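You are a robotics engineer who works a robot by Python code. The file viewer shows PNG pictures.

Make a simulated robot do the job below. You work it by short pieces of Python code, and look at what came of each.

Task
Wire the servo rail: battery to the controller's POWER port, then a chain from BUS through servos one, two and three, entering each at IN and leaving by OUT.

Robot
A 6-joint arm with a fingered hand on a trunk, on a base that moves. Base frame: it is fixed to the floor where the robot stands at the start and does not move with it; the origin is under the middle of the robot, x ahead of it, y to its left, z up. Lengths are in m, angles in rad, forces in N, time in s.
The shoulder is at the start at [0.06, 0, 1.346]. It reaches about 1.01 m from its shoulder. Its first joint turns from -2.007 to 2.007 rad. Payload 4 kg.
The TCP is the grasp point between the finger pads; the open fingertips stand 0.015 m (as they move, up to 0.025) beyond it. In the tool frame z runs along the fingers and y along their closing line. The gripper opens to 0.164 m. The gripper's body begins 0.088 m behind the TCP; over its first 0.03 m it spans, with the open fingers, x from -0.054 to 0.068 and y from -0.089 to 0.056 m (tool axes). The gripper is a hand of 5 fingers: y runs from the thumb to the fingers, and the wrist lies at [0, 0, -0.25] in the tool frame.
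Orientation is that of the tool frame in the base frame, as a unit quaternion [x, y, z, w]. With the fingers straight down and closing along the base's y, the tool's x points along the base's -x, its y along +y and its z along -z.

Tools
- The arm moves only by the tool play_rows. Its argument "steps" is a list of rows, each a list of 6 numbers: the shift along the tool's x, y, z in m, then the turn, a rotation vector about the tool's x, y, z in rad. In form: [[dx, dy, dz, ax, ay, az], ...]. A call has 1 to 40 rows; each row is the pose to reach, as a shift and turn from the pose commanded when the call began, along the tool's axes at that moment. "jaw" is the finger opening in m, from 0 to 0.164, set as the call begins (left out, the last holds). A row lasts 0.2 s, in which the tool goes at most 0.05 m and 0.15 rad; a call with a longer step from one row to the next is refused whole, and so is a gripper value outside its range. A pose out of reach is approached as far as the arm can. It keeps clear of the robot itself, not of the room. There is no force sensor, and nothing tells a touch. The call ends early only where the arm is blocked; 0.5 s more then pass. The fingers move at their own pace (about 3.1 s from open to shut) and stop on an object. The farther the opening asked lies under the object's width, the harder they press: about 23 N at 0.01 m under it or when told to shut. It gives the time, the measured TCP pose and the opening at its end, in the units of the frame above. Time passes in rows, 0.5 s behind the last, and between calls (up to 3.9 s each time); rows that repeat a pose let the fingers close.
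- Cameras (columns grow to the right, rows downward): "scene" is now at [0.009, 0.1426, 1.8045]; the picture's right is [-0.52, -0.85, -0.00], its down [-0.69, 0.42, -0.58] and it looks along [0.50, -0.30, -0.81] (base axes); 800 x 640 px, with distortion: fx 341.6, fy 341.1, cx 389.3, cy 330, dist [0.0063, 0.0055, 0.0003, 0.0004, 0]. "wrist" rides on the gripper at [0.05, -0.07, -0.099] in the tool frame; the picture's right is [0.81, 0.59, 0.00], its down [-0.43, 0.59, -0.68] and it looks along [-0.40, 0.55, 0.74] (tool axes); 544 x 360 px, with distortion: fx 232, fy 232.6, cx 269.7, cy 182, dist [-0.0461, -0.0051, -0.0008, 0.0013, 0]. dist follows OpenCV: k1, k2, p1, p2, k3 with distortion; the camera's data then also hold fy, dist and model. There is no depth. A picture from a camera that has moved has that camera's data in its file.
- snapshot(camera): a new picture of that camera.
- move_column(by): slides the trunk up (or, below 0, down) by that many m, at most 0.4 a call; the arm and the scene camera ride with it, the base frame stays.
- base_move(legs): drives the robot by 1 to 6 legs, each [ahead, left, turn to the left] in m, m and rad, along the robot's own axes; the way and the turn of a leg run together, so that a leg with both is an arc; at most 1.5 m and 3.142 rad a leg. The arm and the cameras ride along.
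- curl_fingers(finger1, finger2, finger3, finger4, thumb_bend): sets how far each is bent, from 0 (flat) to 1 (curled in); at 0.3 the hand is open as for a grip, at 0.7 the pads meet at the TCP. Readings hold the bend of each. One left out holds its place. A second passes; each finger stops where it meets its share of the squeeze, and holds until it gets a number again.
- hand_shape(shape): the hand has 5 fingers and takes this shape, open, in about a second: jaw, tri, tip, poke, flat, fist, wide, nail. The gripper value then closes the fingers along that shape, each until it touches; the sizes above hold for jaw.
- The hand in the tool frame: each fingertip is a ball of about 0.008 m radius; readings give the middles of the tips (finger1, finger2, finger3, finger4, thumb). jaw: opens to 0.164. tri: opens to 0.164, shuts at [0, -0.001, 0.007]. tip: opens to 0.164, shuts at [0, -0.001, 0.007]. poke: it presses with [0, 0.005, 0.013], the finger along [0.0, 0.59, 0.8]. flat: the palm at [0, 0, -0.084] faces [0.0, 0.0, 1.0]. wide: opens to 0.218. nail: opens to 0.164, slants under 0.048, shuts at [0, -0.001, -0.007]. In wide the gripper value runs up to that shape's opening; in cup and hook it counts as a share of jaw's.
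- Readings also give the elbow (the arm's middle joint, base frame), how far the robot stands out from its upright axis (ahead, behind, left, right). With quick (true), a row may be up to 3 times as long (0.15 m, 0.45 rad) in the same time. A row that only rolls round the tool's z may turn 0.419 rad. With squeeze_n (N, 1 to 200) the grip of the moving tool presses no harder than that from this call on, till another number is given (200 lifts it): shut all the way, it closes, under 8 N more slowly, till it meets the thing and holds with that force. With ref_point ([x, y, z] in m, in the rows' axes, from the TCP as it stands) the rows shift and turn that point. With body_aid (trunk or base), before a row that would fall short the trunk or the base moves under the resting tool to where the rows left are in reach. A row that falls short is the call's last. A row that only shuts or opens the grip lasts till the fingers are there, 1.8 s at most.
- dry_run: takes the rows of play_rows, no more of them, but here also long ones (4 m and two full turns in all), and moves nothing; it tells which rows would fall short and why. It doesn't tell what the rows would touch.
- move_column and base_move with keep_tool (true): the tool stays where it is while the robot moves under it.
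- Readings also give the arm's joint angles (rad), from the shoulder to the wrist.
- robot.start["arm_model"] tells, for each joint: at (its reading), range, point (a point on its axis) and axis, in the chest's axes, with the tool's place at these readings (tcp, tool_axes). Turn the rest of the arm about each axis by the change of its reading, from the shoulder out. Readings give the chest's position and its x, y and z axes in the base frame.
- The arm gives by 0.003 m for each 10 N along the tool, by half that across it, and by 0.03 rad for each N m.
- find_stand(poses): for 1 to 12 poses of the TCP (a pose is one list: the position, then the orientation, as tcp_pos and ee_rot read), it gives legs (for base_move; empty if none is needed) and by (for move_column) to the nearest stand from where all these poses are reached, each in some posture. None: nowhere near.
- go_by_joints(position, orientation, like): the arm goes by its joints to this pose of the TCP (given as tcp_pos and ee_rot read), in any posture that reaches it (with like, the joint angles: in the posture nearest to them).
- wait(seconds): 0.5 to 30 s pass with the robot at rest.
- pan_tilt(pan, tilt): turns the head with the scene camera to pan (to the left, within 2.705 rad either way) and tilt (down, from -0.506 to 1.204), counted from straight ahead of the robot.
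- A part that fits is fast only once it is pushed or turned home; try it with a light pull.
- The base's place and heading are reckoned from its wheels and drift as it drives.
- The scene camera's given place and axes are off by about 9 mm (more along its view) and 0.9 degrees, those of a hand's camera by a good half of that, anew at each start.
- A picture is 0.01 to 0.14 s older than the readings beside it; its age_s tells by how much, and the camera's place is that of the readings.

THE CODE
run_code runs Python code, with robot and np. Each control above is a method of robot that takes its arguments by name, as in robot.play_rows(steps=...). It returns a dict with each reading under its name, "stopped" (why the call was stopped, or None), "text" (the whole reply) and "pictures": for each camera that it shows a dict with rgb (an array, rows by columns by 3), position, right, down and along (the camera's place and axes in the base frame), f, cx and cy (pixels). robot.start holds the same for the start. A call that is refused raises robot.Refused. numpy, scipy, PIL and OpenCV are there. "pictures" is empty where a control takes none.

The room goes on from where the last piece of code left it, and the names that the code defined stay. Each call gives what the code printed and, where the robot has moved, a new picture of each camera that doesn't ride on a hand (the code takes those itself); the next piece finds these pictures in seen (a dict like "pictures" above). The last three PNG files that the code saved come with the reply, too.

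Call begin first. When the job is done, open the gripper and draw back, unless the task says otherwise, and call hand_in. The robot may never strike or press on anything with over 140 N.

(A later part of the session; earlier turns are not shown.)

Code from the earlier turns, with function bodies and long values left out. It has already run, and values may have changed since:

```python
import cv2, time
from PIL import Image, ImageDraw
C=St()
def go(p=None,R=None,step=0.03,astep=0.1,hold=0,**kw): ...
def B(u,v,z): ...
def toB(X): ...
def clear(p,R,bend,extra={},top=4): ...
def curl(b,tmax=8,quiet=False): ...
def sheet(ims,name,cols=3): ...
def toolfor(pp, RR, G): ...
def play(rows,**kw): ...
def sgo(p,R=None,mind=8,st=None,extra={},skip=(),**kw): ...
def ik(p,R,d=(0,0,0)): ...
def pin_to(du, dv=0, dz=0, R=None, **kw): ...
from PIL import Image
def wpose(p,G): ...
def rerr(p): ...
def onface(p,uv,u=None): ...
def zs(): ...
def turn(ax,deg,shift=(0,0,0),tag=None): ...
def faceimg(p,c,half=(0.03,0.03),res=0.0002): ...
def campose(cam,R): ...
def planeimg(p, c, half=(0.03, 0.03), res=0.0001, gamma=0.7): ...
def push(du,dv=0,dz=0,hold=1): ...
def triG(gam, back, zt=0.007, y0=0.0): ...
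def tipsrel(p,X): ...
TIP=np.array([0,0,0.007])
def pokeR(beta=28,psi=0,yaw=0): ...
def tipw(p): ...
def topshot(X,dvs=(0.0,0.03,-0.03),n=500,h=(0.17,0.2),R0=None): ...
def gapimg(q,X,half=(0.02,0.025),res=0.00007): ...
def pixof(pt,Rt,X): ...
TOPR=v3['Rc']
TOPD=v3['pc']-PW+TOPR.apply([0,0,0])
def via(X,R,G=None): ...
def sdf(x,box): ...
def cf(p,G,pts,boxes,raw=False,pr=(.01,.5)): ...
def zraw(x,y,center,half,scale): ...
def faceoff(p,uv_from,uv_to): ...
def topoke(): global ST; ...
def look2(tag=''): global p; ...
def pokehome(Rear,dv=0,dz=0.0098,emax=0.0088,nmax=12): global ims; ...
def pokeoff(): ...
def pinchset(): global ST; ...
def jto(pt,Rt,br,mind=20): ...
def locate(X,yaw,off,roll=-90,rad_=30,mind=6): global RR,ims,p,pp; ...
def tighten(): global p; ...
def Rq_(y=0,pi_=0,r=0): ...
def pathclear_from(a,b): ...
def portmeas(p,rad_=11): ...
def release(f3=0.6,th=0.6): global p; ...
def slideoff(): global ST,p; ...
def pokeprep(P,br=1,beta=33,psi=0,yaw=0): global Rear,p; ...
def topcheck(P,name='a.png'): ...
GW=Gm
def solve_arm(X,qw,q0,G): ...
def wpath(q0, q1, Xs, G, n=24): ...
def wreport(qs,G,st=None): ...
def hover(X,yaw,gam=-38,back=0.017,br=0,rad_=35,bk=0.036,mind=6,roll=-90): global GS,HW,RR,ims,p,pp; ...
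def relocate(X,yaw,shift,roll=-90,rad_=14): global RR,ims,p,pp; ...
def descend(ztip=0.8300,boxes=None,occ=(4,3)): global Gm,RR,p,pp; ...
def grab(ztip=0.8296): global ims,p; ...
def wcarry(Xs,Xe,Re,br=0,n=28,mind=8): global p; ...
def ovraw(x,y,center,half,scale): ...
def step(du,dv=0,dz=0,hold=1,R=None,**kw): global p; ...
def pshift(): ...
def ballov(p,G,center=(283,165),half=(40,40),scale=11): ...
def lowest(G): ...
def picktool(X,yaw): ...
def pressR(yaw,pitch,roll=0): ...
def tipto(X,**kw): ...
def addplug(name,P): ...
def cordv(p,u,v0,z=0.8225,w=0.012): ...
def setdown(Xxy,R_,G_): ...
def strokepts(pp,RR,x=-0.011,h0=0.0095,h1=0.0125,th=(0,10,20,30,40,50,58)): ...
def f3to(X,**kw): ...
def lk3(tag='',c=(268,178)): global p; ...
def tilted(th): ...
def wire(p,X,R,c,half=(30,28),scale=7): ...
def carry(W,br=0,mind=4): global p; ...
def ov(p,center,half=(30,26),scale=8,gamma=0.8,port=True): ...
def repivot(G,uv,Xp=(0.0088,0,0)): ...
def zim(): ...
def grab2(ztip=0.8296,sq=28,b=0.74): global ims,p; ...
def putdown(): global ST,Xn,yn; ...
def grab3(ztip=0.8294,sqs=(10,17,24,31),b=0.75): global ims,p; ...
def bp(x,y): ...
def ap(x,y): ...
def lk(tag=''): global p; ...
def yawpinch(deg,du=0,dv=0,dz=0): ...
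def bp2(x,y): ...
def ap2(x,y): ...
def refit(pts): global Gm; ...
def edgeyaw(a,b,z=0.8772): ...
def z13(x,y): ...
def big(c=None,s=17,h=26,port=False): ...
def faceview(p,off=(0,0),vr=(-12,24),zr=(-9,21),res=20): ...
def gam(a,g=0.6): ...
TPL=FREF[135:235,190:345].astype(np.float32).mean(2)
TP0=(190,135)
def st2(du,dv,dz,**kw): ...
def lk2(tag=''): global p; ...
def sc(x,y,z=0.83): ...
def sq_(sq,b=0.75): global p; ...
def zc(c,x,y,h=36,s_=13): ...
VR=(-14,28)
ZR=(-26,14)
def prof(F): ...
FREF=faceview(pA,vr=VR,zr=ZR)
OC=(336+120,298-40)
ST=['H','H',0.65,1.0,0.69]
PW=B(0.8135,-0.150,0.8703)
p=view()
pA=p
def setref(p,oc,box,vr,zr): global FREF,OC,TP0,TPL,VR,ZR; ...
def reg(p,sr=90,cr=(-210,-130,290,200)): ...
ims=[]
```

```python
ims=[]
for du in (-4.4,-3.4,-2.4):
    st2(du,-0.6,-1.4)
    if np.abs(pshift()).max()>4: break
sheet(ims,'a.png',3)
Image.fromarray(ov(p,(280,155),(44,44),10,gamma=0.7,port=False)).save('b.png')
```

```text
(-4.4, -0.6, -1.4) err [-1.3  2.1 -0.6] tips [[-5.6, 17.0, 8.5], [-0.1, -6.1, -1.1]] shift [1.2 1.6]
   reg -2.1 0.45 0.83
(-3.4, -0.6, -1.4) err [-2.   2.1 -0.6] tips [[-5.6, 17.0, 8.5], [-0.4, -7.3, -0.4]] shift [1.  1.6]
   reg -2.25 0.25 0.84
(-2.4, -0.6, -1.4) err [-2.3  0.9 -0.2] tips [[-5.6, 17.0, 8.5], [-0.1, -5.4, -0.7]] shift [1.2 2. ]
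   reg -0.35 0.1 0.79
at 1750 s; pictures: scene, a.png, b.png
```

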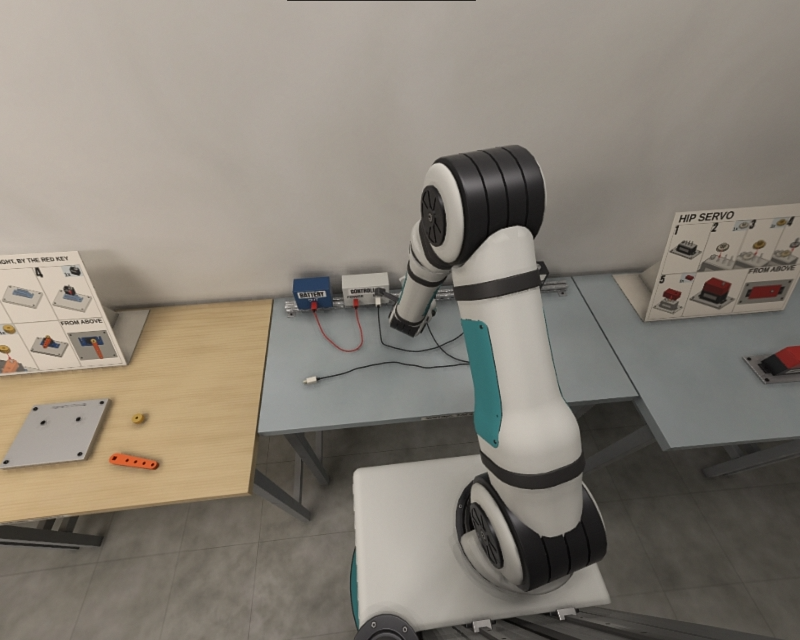

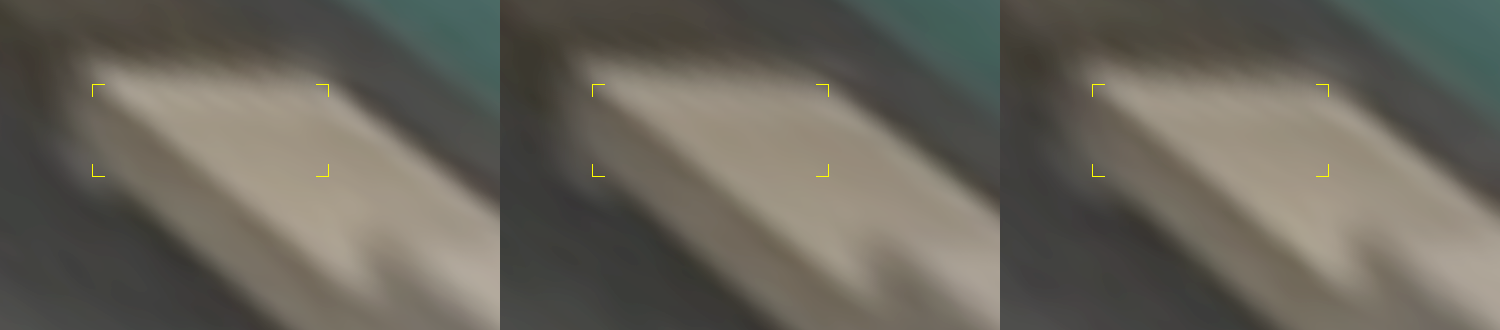

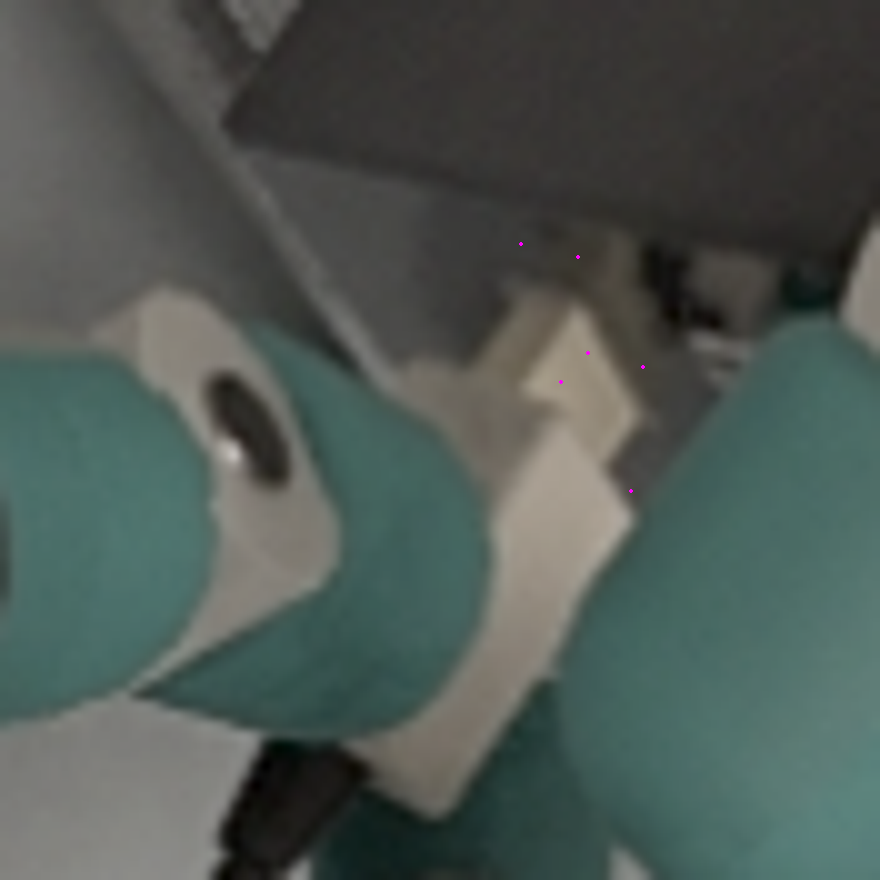

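```python
ims=[]
for du in (-1.4,-0.4,0.6,1.6):
    st2(du,-0.6,-1.4)
    if np.abs(pshift()).max()>4: break
sheet(ims,'a.png',2)
Image.fromarray(ov(p,(280,155),(44,44),10,gamma=0.7,port=False)).save('b.png')
```

```text
(-1.4, -0.6, -1.4) err [-3.1  1.1 -0.4] tips [[-6.2, 16.0, 8.0], [0.5, -7.1, -1.1]] shift [1.2 2.6]
   reg 0.55 1.2 0.76
(-0.4, -0.6, -1.4) err [-3.6  0.9 -0.1] tips [[-6.4, 17.0, 7.2], [-0.2, -5.5, -0.9]] shift [1. 3.]
   reg 0.55 1.05 0.76
(0.6, -0.6, -1.4) err [-3.2  1.   0.1] tips [[-6.8, 17.5, 8.0], [-0.2, -5.5, -0.9]] shift [0.6 3.4]
   reg 1.05 0.25 0.72
(1.6, -0.6, -1.4) err [-4.2  1.7 -0.9] tips [[-6.8, 17.5, 8.0], [-0.2, -5.5, -0.9]] shift [0.2 4. ]
   reg -0.25 1.5 0.72
at 1752 s; pictures: scene, a.png, b.png
```

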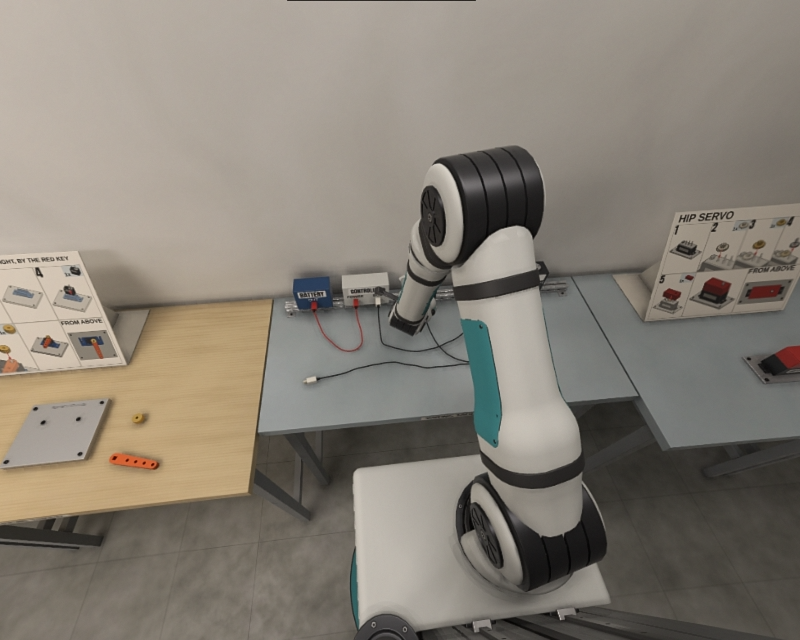

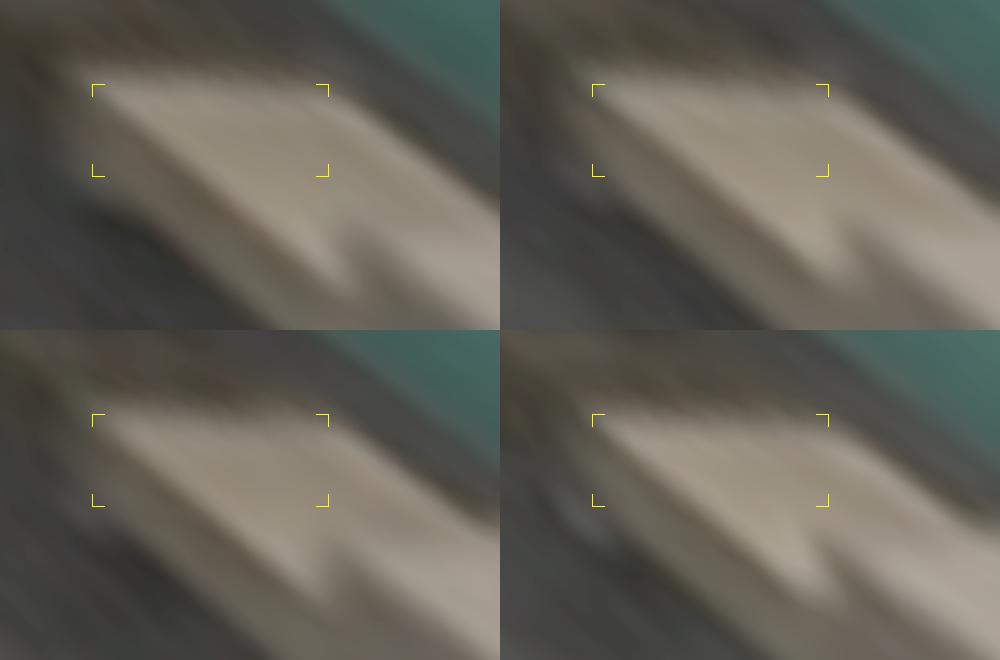

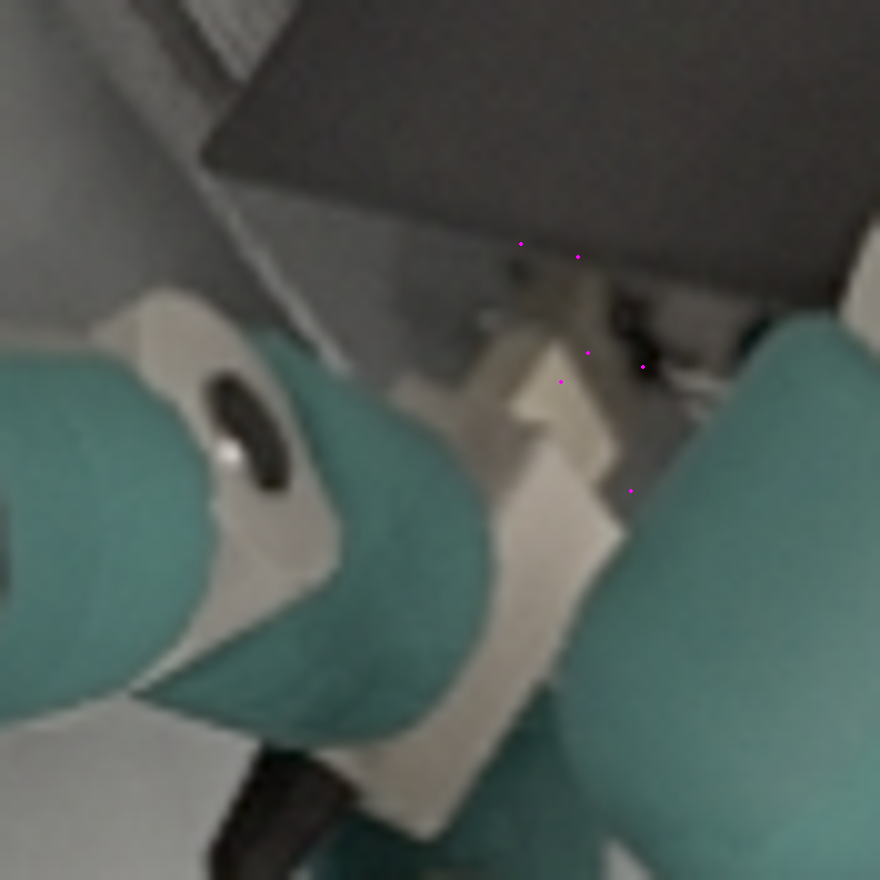

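```python
ims=[]; pref=p
for du in (2.6,3.6,4.6):
    st2(du,-0.6,-1.2)
    if np.abs(pshift()).max()>4: break
sheet(ims,'a.png',3)
Image.fromarray(ov(p,(280,155),(44,44),10,gamma=0.7,port=False)).save('b.png'); print(clear((p['pt']+p['pm'])/2,C.R,ST,top=3))
```

```text
(2.6, -0.6, -1.2) err [-3.4  1.5  0.8] tips [[-6.8, 17.5, 8.0], [-0.3, -4.6, -2.0]] shift [-0.8  1.2]
   reg -2.3 -1.35 0.72
(3.6, -0.6, -1.2) err [-3.6  2.2  0.1] tips [[-8.1, 16.9, 8.0], [-0.3, -4.6, -2.0]] shift [-1.4  2.6]
   reg -2.6 -0.5 0.66
(4.6, -0.6, -1.2) err [-4.2  2.1  0.1] tips [[-8.1, 16.9, 8.0], [-0.1, -6.0, -2.4]] shift [-2.   3.4]
   reg -2.8 -0.45 0.67
[(7.8, 'thumb_bend.2', 's2'), (8.8, 'finger1.1', 's2'), (13.9, 'finger2.1', 's2')]
at 1754 s; pictures: scene, a.png, b.png
```

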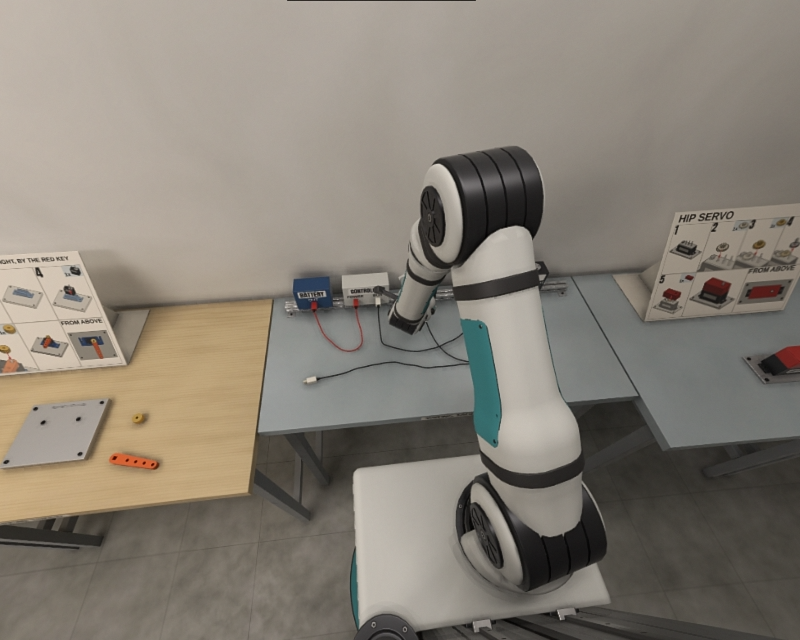

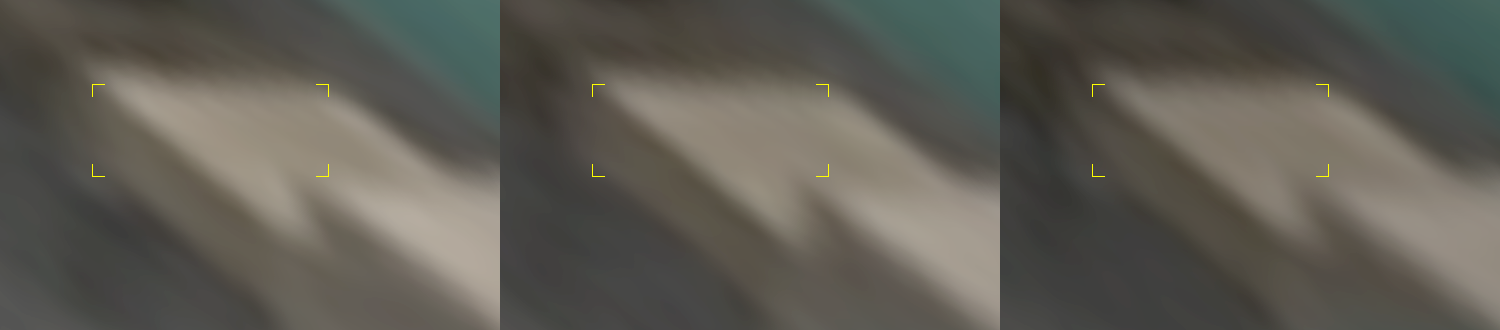

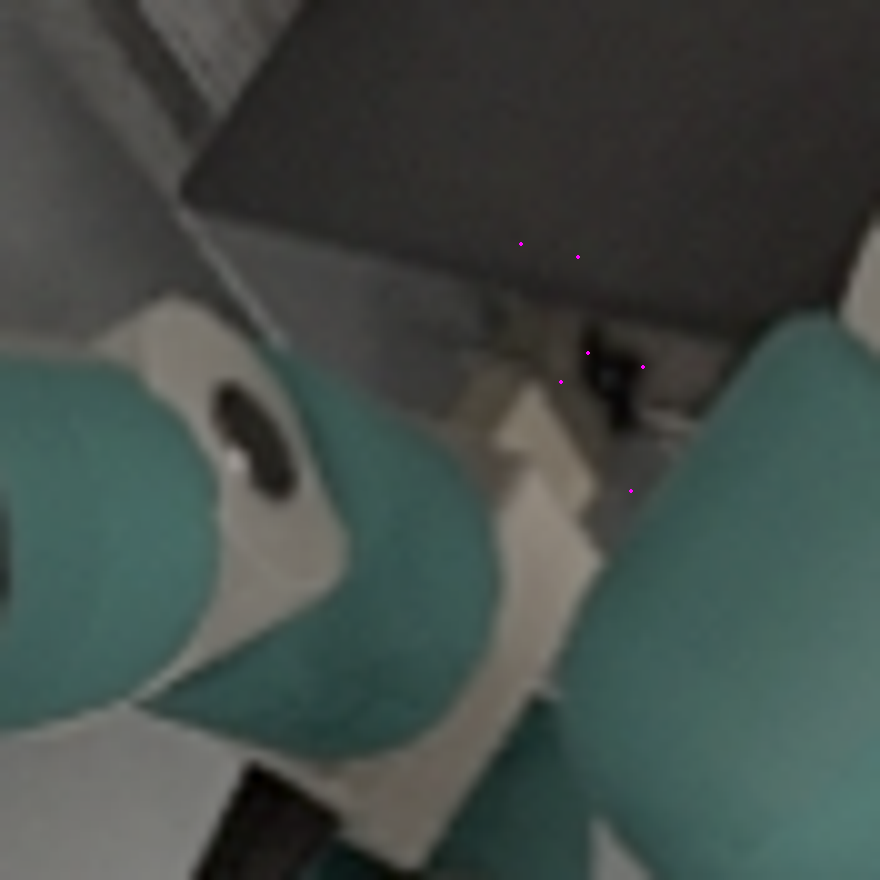

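```python
ims=[]
pin_to(0.0015,-0.0006,-0.001,step=0.003,hold=1); lk2('ease')
play([(C.p,C.R)],squeeze_n=12); C.r=robot.curl_fingers(finger3=0.57,thumb_bend=0.62); C.r=robot.wait(seconds=1.5); lk2('open')
ST=['H','H',0.57,1.0,0.62]
go(C.p+B(-0.006,0,0.005),step=0.004,hold=1); lk2('b1')
sheet(ims,'a.png',3)
```

```text
ease err [-1.9  1.2  0.5] tips [[-8.1, 16.9, 8.0], [-0.4, -4.7, -2.2]] [0.75, 0.75, 0.64, 1.0, 0.86]
open err [-0.2  0.8  0.1] tips [[-20.9, 29.4, 7.1], [0.1, -20.2, 2.8]] [0.75, 0.75, 0.56, 1.0, 0.62]
b1 err [-0.5  0.8 -0.2] tips [[-20.9, 29.4, 7.1], [0.1, -20.2, 2.8]] [0.75, 0.75, 0.56, 1.0, 0.62]
at 1759 s; pictures: scene, a.png
```

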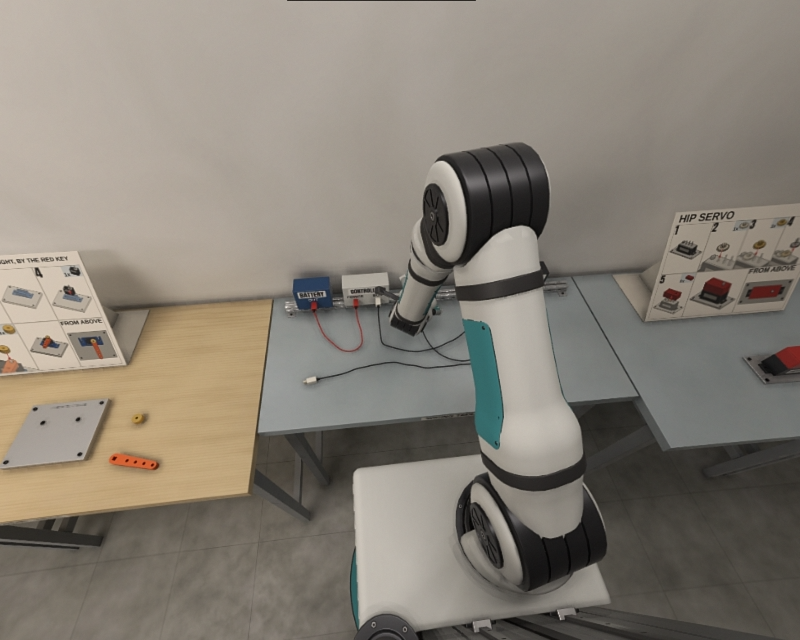

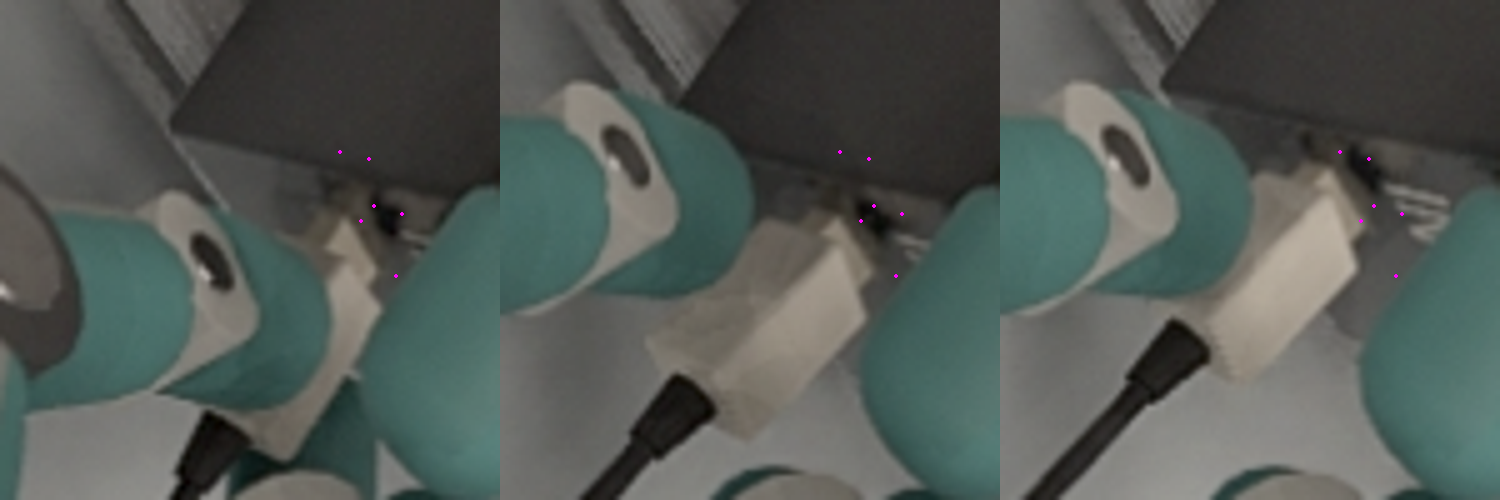

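```python
go(C.p+B(-0.012,-0.002,0.016),step=0.008); sgo(C.p+B(-0.035,0,0.07))
play([(C.p,C.R)],squeeze_n=200)
pokeprep(PW)
```

```text
[(25.5, 'thumb_bend.2', 's2'), (30.8, 'finger3.1', 's2'), (32.2, 'finger2.1', 's2'), (36.6, 'cam', 'bench')]
rows 16 clearance (69.1, 'thumb_bend.2', 's2')
[-0.047, 0.394, 0.0, 2.454, 0.065, -0.703, -0.023]
fit [-5.3  2.8  1. ] centre px [280. 128.]
at 1775 s; pictures: scene, a.png
```

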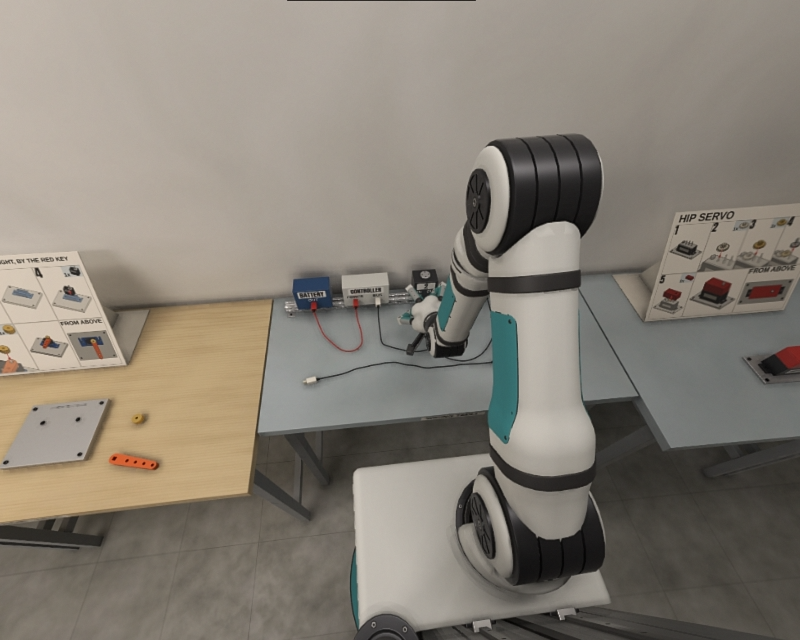

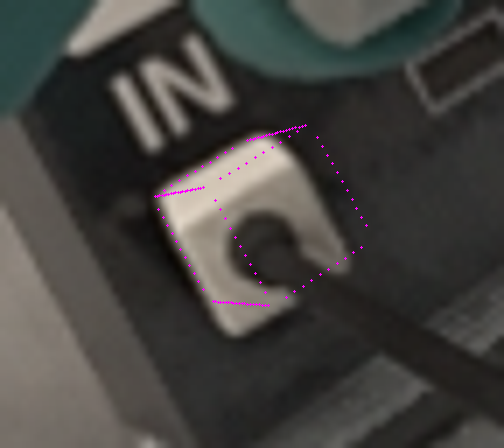

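```python
Rear=onface(p,zraw(263,248,(280,128),(36,32),7),toB(PW)[0]-0.029); print((toB(Rear-PW)*1e3).round(1))
ims=[]; e=((p['pt']+p['pm'])/2-C.p)*0.7
go(Rear+B(-0.0115,-0.0005,0.0092)-C.R.apply(TIP)-e,step=0.008,hold=1); look2('at')
push(4); push(2); push(1.5)
sheet(ims,'a.png',4)
```

```text
[-29.    7.   -0.3]
at err [-1.1 -1.   1.3] tip [-40.3   6.4  10. ]
(4, 0, 0) err [-1.7 -1.1  0.4] tip [-36.8   5.6   9.6]
(2, 0, 0) err [-2.2 -1.5 -0.2] tip [-35.8   5.2   9. ]
(1.5, 0, 0) err [-3.8 -1.7 -0.2] tip [-36.    5.    8.9]
at 1778 s; pictures: scene, a.png
```

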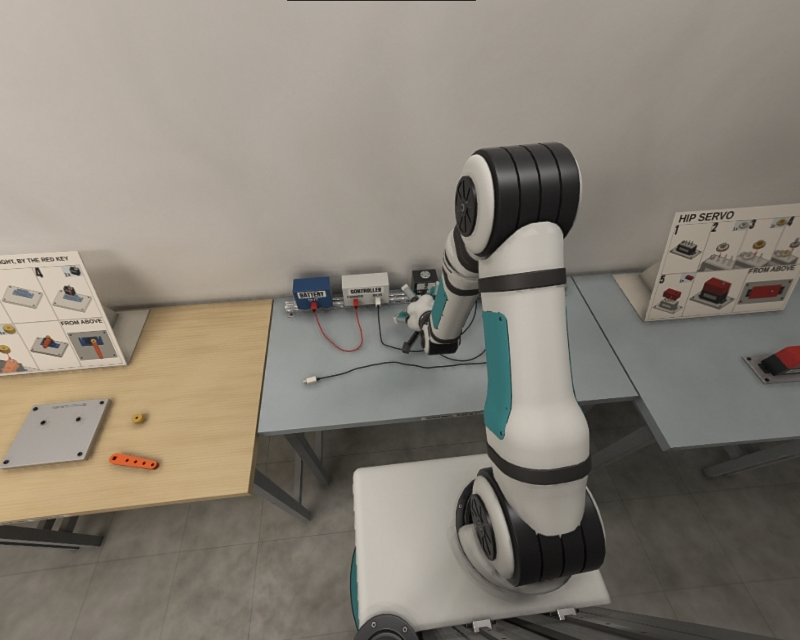

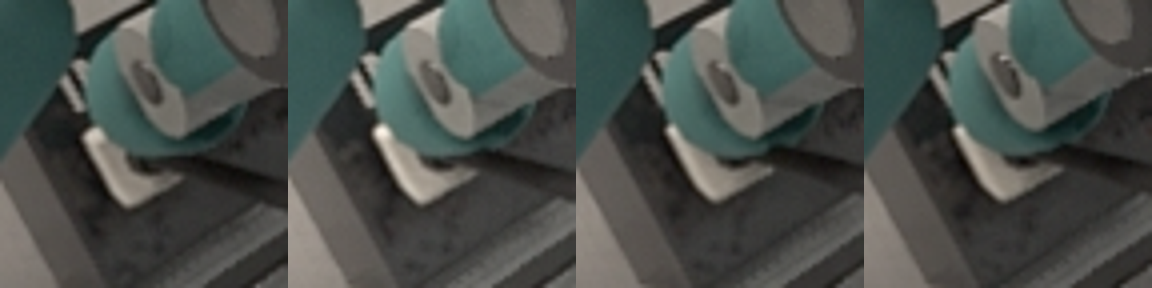

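```python
ims=[]
push(0.3,-1.5,0.5); push(0.3,-1.5,0.5); push(0.4,-1.2,0.4); push(1.0,-0.5,0.2)
sheet(ims,'a.png',4)
```

```text
(0.3, -1.5, 0.5) err [-4.1 -1.3 -1.3] tip [-34.8   5.    9. ]
(0.3, -1.5, 0.5) err [-3.7 -0.3 -1.2] tip [-35.9   4.4  10.2]
(0.4, -1.2, 0.4) err [-3.8 -0.5 -0.7] tip [-33.2   3.5   8.5]
(1.0, -0.5, 0.2) err [-4.1  0.2  0. ] tip [-34.5   3.8   8.9]
at 1781 s; pictures: scene, a.png
```

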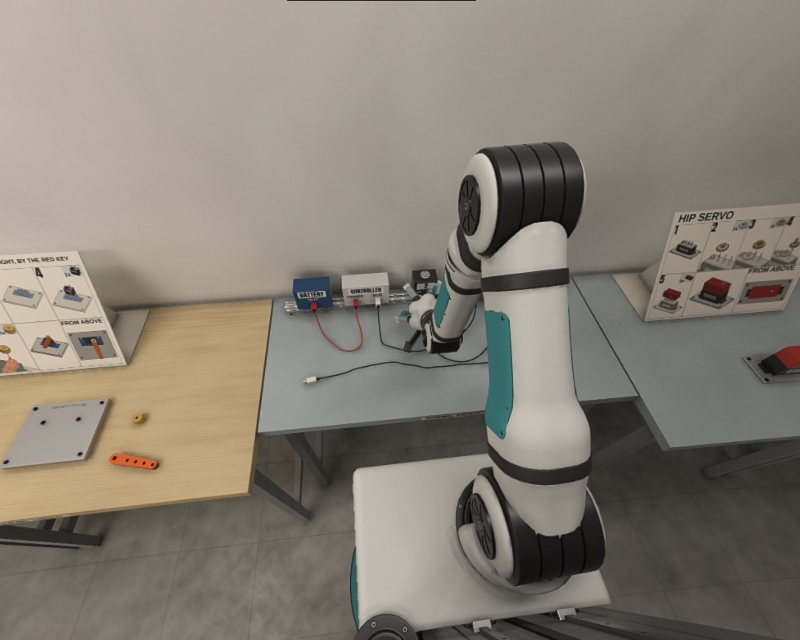

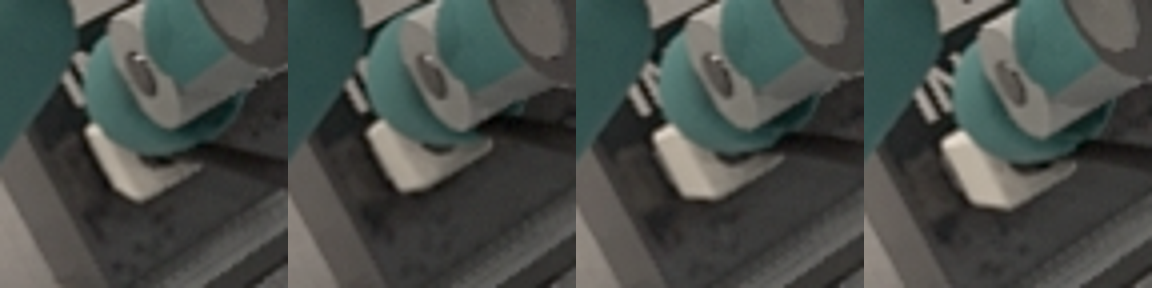

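```python
ims=[]
push(1.5,-0.4,0)
for k in range(7):
    push(1.5); e=toB((p['pt']+p['pm'])/2-C.p); t=toB(tipw(p)-PW)
    if e[0]<-0.0098 or t[2]>0.0145: break
sheet(ims,'a.png',4)
```

```text
(1.5, -0.4, 0) err [-5.5 -1.6 -0.4] tip [-33.2   0.5  12.3]
(1.5, 0, 0) err [-4.4 -1.6  0.4] tip [-30.8   0.7   9.7]
(1.5, 0, 0) err [-4.6 -1.4  0.1] tip [-30.7   0.8  11.9]
(1.5, 0, 0) err [-5.9 -1.4 -0.3] tip [-30.2   0.9  10.1]
(1.5, 0, 0) err [-7.6 -2.   0.1] tip [-30.2  -0.   11.4]
(1.5, 0, 0) err [-8.6 -2.2  1. ] tip [-29.2   0.5  10.8]
(1.5, 0, 0) err [-10.5  -1.7   0.4] tip [-31.    1.1  11. ]
at 1787 s; pictures: scene, a.png
```

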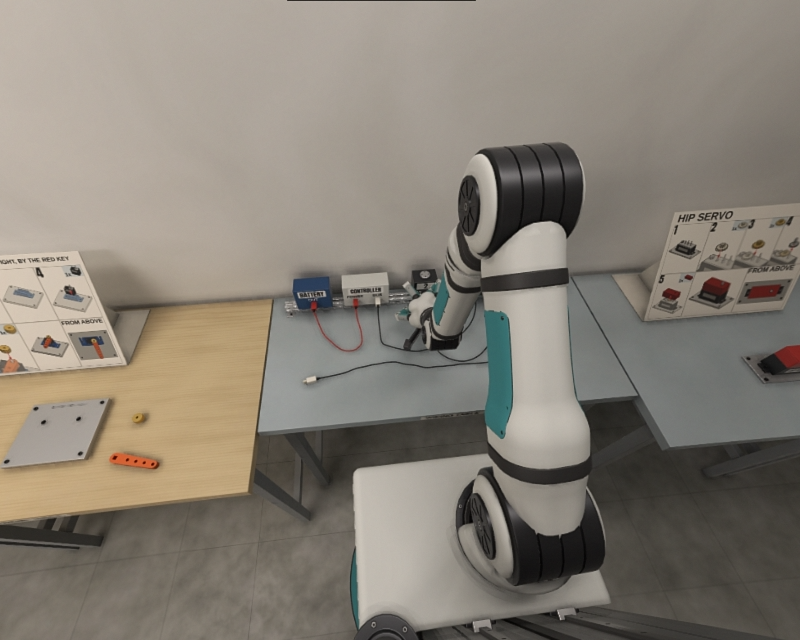

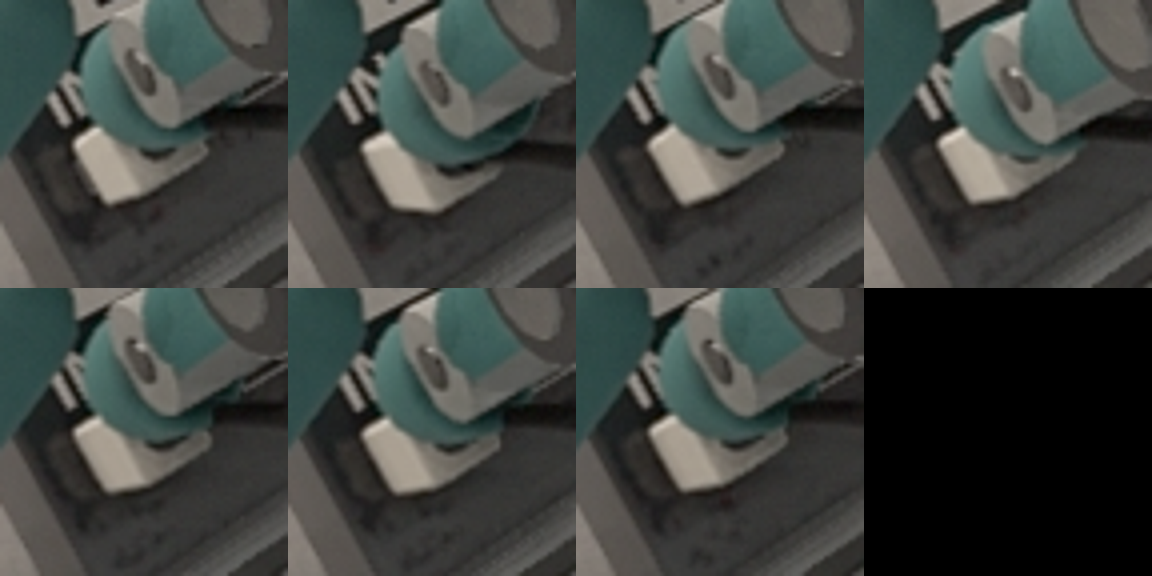

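```python
pokeoff(); P2IN=PW.copy(); addplug('2in',P2IN)
jto(P2IN+TOPD+B(-0.004,0,0),TOPR,0); v=topcheck(P2IN)
s=robot.snapshot(camera='scene')['pictures']['scene']
Image.fromarray(s['rgb'][270:410,280:560]).resize((1400,700),Image.LANCZOS).save('b.png')
```

```text
rows 24 clearance (21.7, 'finger1.0', 'wall')
[0.119, 0.487, 0.0, 1.969, -0.389, 0.075, 1.611]
at 1796 s; pictures: scene, a.png, b.png
```

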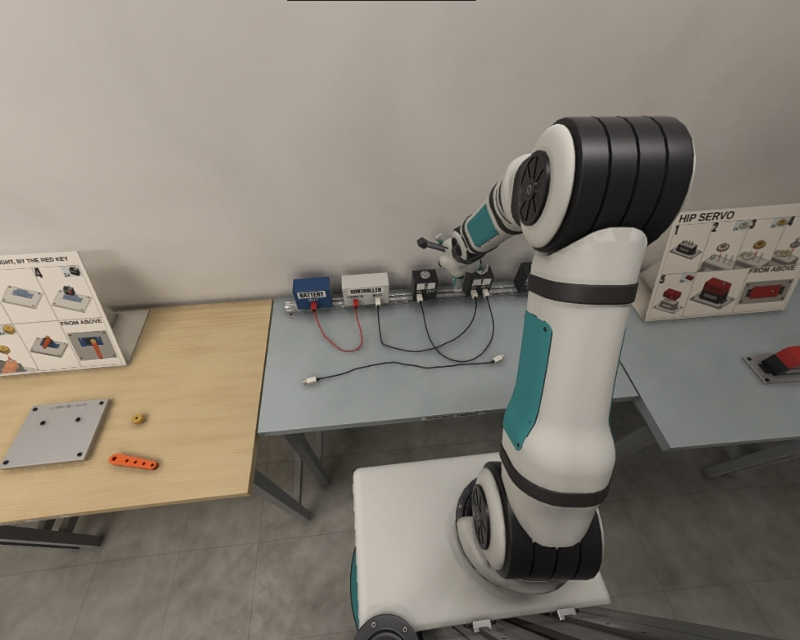

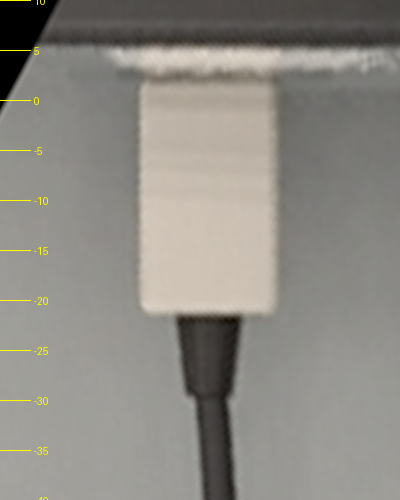

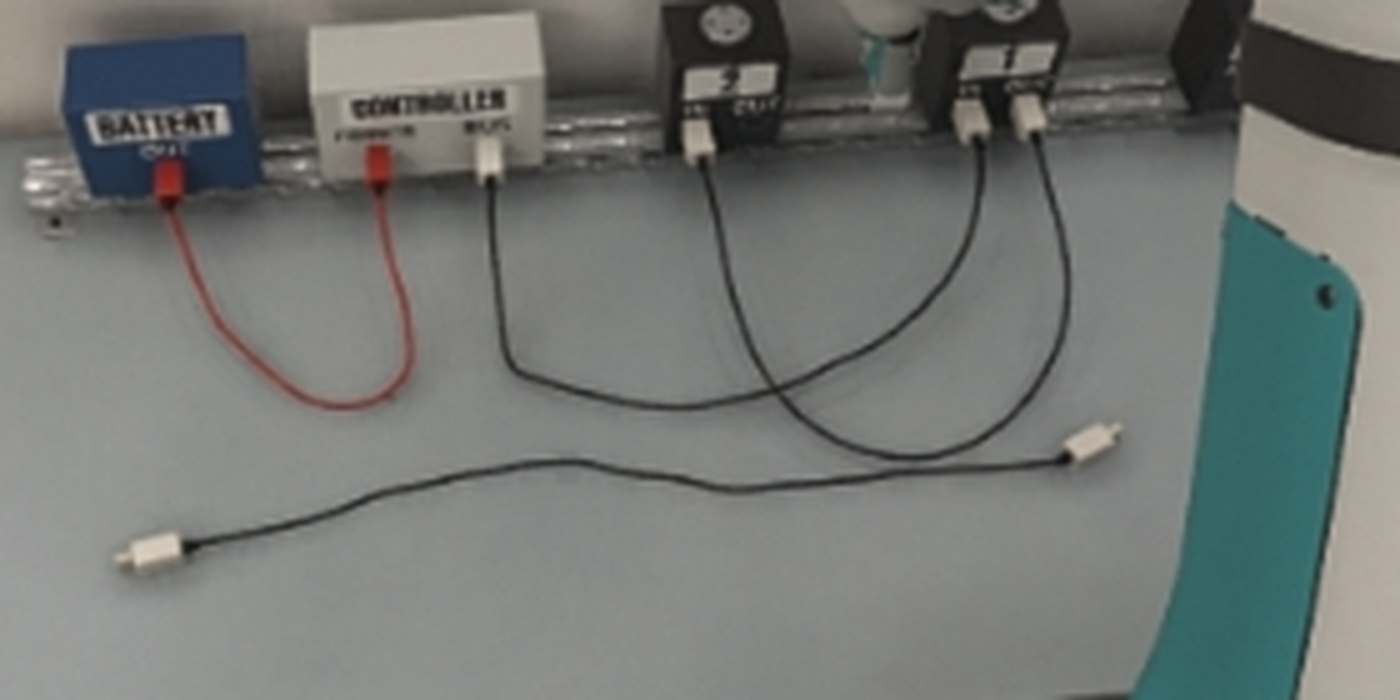

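```python
sgo(C.p+B(-0.04,0,0.02)); sgo(C.p+B(-0.04,0,0.04))
P2OUT=B(0.8135,-0.184,0.8700)
print(GW[0].round(4),GW[1].round(2))
ex={'cordA':([0.735,-0.314,0.84],[0.782,-0.305,0.872]),'cordB':([0.735,-0.158,0.84],[0.782,-0.148,0.872])}
for G in (GW,):
  for yp in ((0,0,0),(0,3,-2),(0,5,-2)):
    pt,Rt=toolfor(P2OUT+B(-0.002,0,0),Rq_(*yp),G); print(yp,clear(pt,Rt,['H','H',0.65,1.0,0.68],extra=ex,top=7),np.round(ik(pt,Rt)[0],2), toB(Rt.apply([0,0,1])).round(2))
```

```text
[0.0066 0.0052 0.0264] [[ 0.7  -0.71  0.02]
 [-0.09 -0.12 -0.99]
 [ 0.71  0.69 -0.14]]
(0, 0, 0) [(-2.0, 'finger2.0', 'bench'), (-2.0, 'palm', 'cordA'), (10.8, 'finger1.0', 's1'), (12.1, 'finger2.0', 'cordA'), (13.3, 'finger3.0', 'bench'), (13.3, 'thumb_bend.2', 's2'), (16.6, 'palm', 'bench')] [0.47 1.08 0.   1.84 1.86 1.36 0.19] [ 0.71  0.69 -0.14]
(0, 3, -2) [(2.5, 'finger2.0', 'bench'), (3.4, 'palm', 'cordA'), (11.3, 'finger1.0', 's1'), (11.5, 'finger2.0', 'cordA'), (12.3, 'thumb_bend.2', 's2'), (18.0, 'finger3.0', 'bench'), (20.6, 'finger3.2', 'cordB')] [0.47 1.03 0.   1.87 1.84 1.3  0.23] [ 0.7   0.69 -0.2 ]
(0, 5, -2) [(3.6, 'finger2.0', 'bench'), (3.9, 'palm', 'cordA'), (10.9, 'finger1.0', 's1'), (11.5, 'finger2.0', 'cordA'), (11.5, 'thumb_bend.2', 's2'), (20.6, 'finger3.0', 'bench'), (20.6, 'finger3.2', 'cordB')] [0.46 1.02 0.   1.87 1.83 1.27 0.27] [ 0.69  0.69 -0.23]
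at 1799 s; pictures: scene
```

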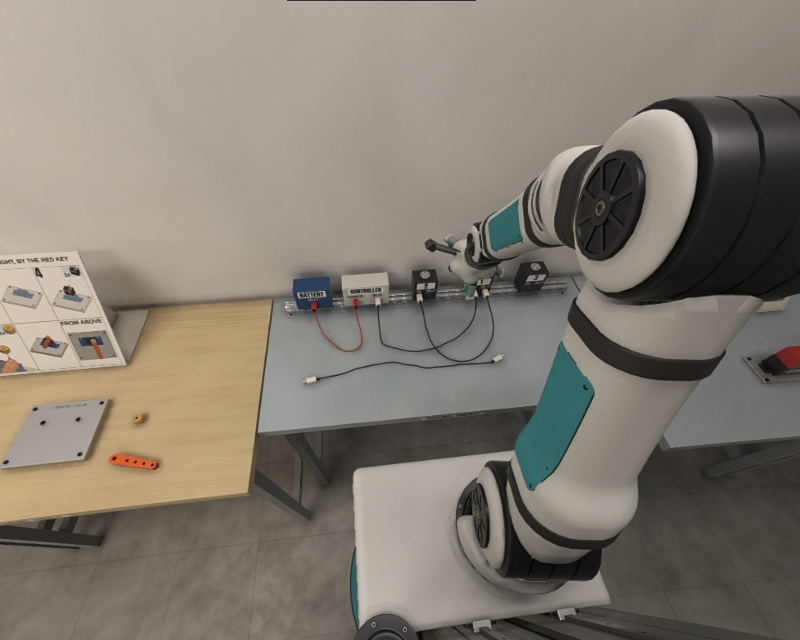

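```python
pinchset(); play([(C.p,C.R)],squeeze_n=12); curl([None,None,0.6,None,0.67]); ST=['H','H',0.6,1.0,0.67]
DY=8; DR=0
hover(B(0.590,0.175,0.827),100,gam=-39,back=0.0165,br=0,roll=-90,rad_=40)
```

```text
t 1808.5 bend [0.75, 0.75, 0.6, 1.0, 0.69] tips [[0.0267, -0.0092, -0.0316], [0.0158, 0.0214, -0.032], [-0.017, 0.023, 0.0073], [0.019, 0.0069, -0.0458], [-0.0002, -0.0083, 0.0053]]
t 1810.5 bend [0.75, 0.75, 0.6, 1.0, 0.68] tips [[0.0267, -0.0092, -0.0316], [0.0158, 0.0214, -0.032], [-0.017, 0.023, 0.0073], [0.019, 0.0069, -0.0458], [0.0002, -0.0111, 0.0035]]
eps 8.4 rA 0.0174
rows 44 clearance (67.2, 'finger3.2', 'bench')
[-0.215, 0.586, 0.0, 2.136, 1.335, 0.925, -1.552]
fit n 106 rms px 0.33 sd [0.1014 0.1582 7.8685]
score 0.79
plug at [0.5908 0.173  0.827 ] yaw,pitch,roll [ 99.3   0.  -90. ]
at 1822 s; pictures: scene, w.png, a.png
```

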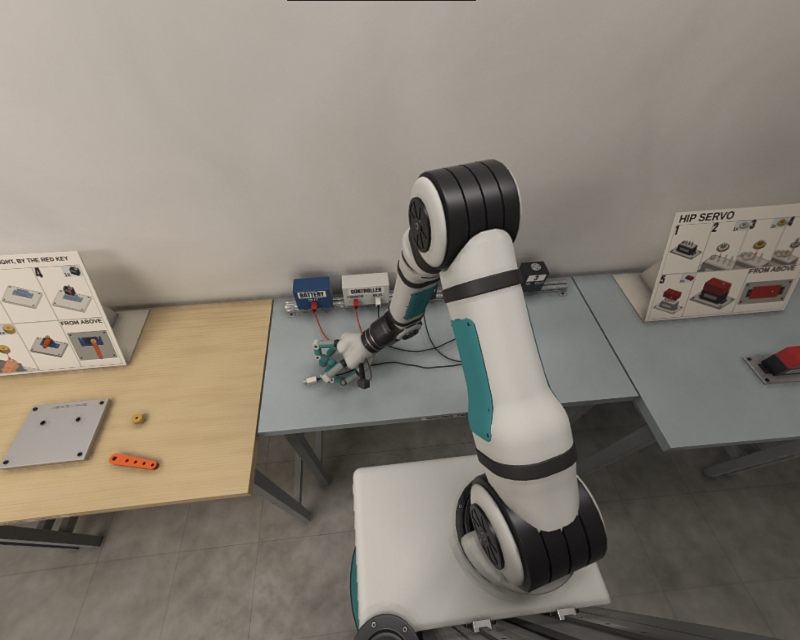

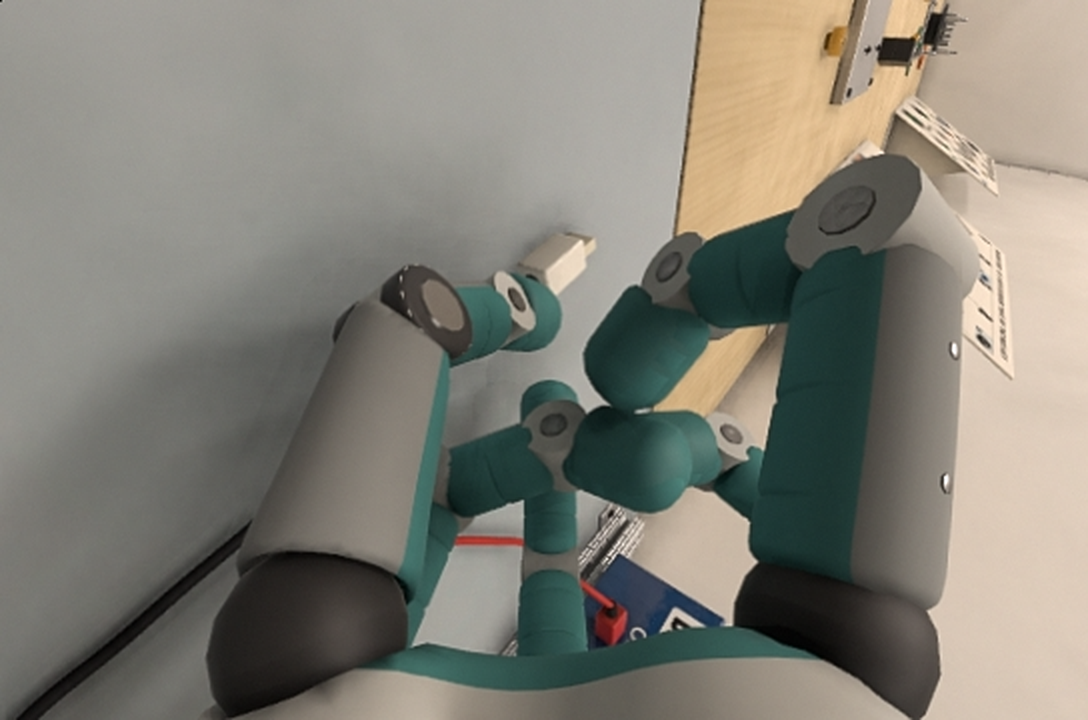

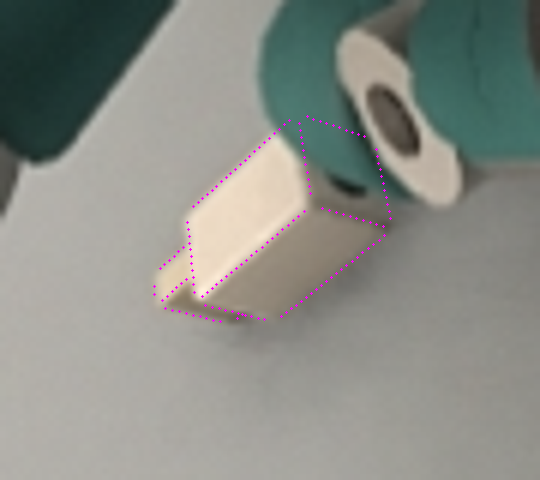

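```python
grab3(0.8292,sqs=(10,17,24),b=0.75)
Image.fromarray(ov(p,(280,162),(36,36),13,gamma=0.9,port=False)).save('a.png')
```

```text
sync [ 0.2  0.3 -0.1] fits [[0.5901, 0.1746, 0.827], [0.5925, 0.1751, 0.827], [0.5918, 0.1748, 0.827]]
plug at [0.5913 0.1744 0.827 ] yaw,pitch,roll [100.6   0.  -90. ]
low t 1826.2 err [ 1.3  0.7 -0.2] bend [0.75, 0.75, 0.6, 1.0, 0.68] [-0.0157, 0.023, 0.0058] [0.0002, -0.0111, 0.0035]
tips z [0.8297 0.8292]
[[-17.0, -2.9, -21.9], [-18.6, -2.3, 15.8]]
10 [0.75, 0.75, 0.65, 1.0, 0.67] [[-8.6, 13.6, 8.0], [-0.2, -10.3, 2.4]] 25.9
17 [0.75, 0.75, 0.66, 1.0, 0.67] [[-7.6, 14.2, 7.8], [-0.2, -9.6, 1.9]] 25.6
24 [0.75, 0.75, 0.65, 1.0, 0.8] [[-6.6, 15.0, 8.1], [-0.1, -6.7, 2.4]] 23.4
lifted [0.75, 0.75, 0.65, 1.0, 0.8] [[-6.6, 15.0, 8.1], [-0.1, -6.7, 2.4]] 23.358724280234142
at 1837 s; pictures: scene, b.png, a.png
```

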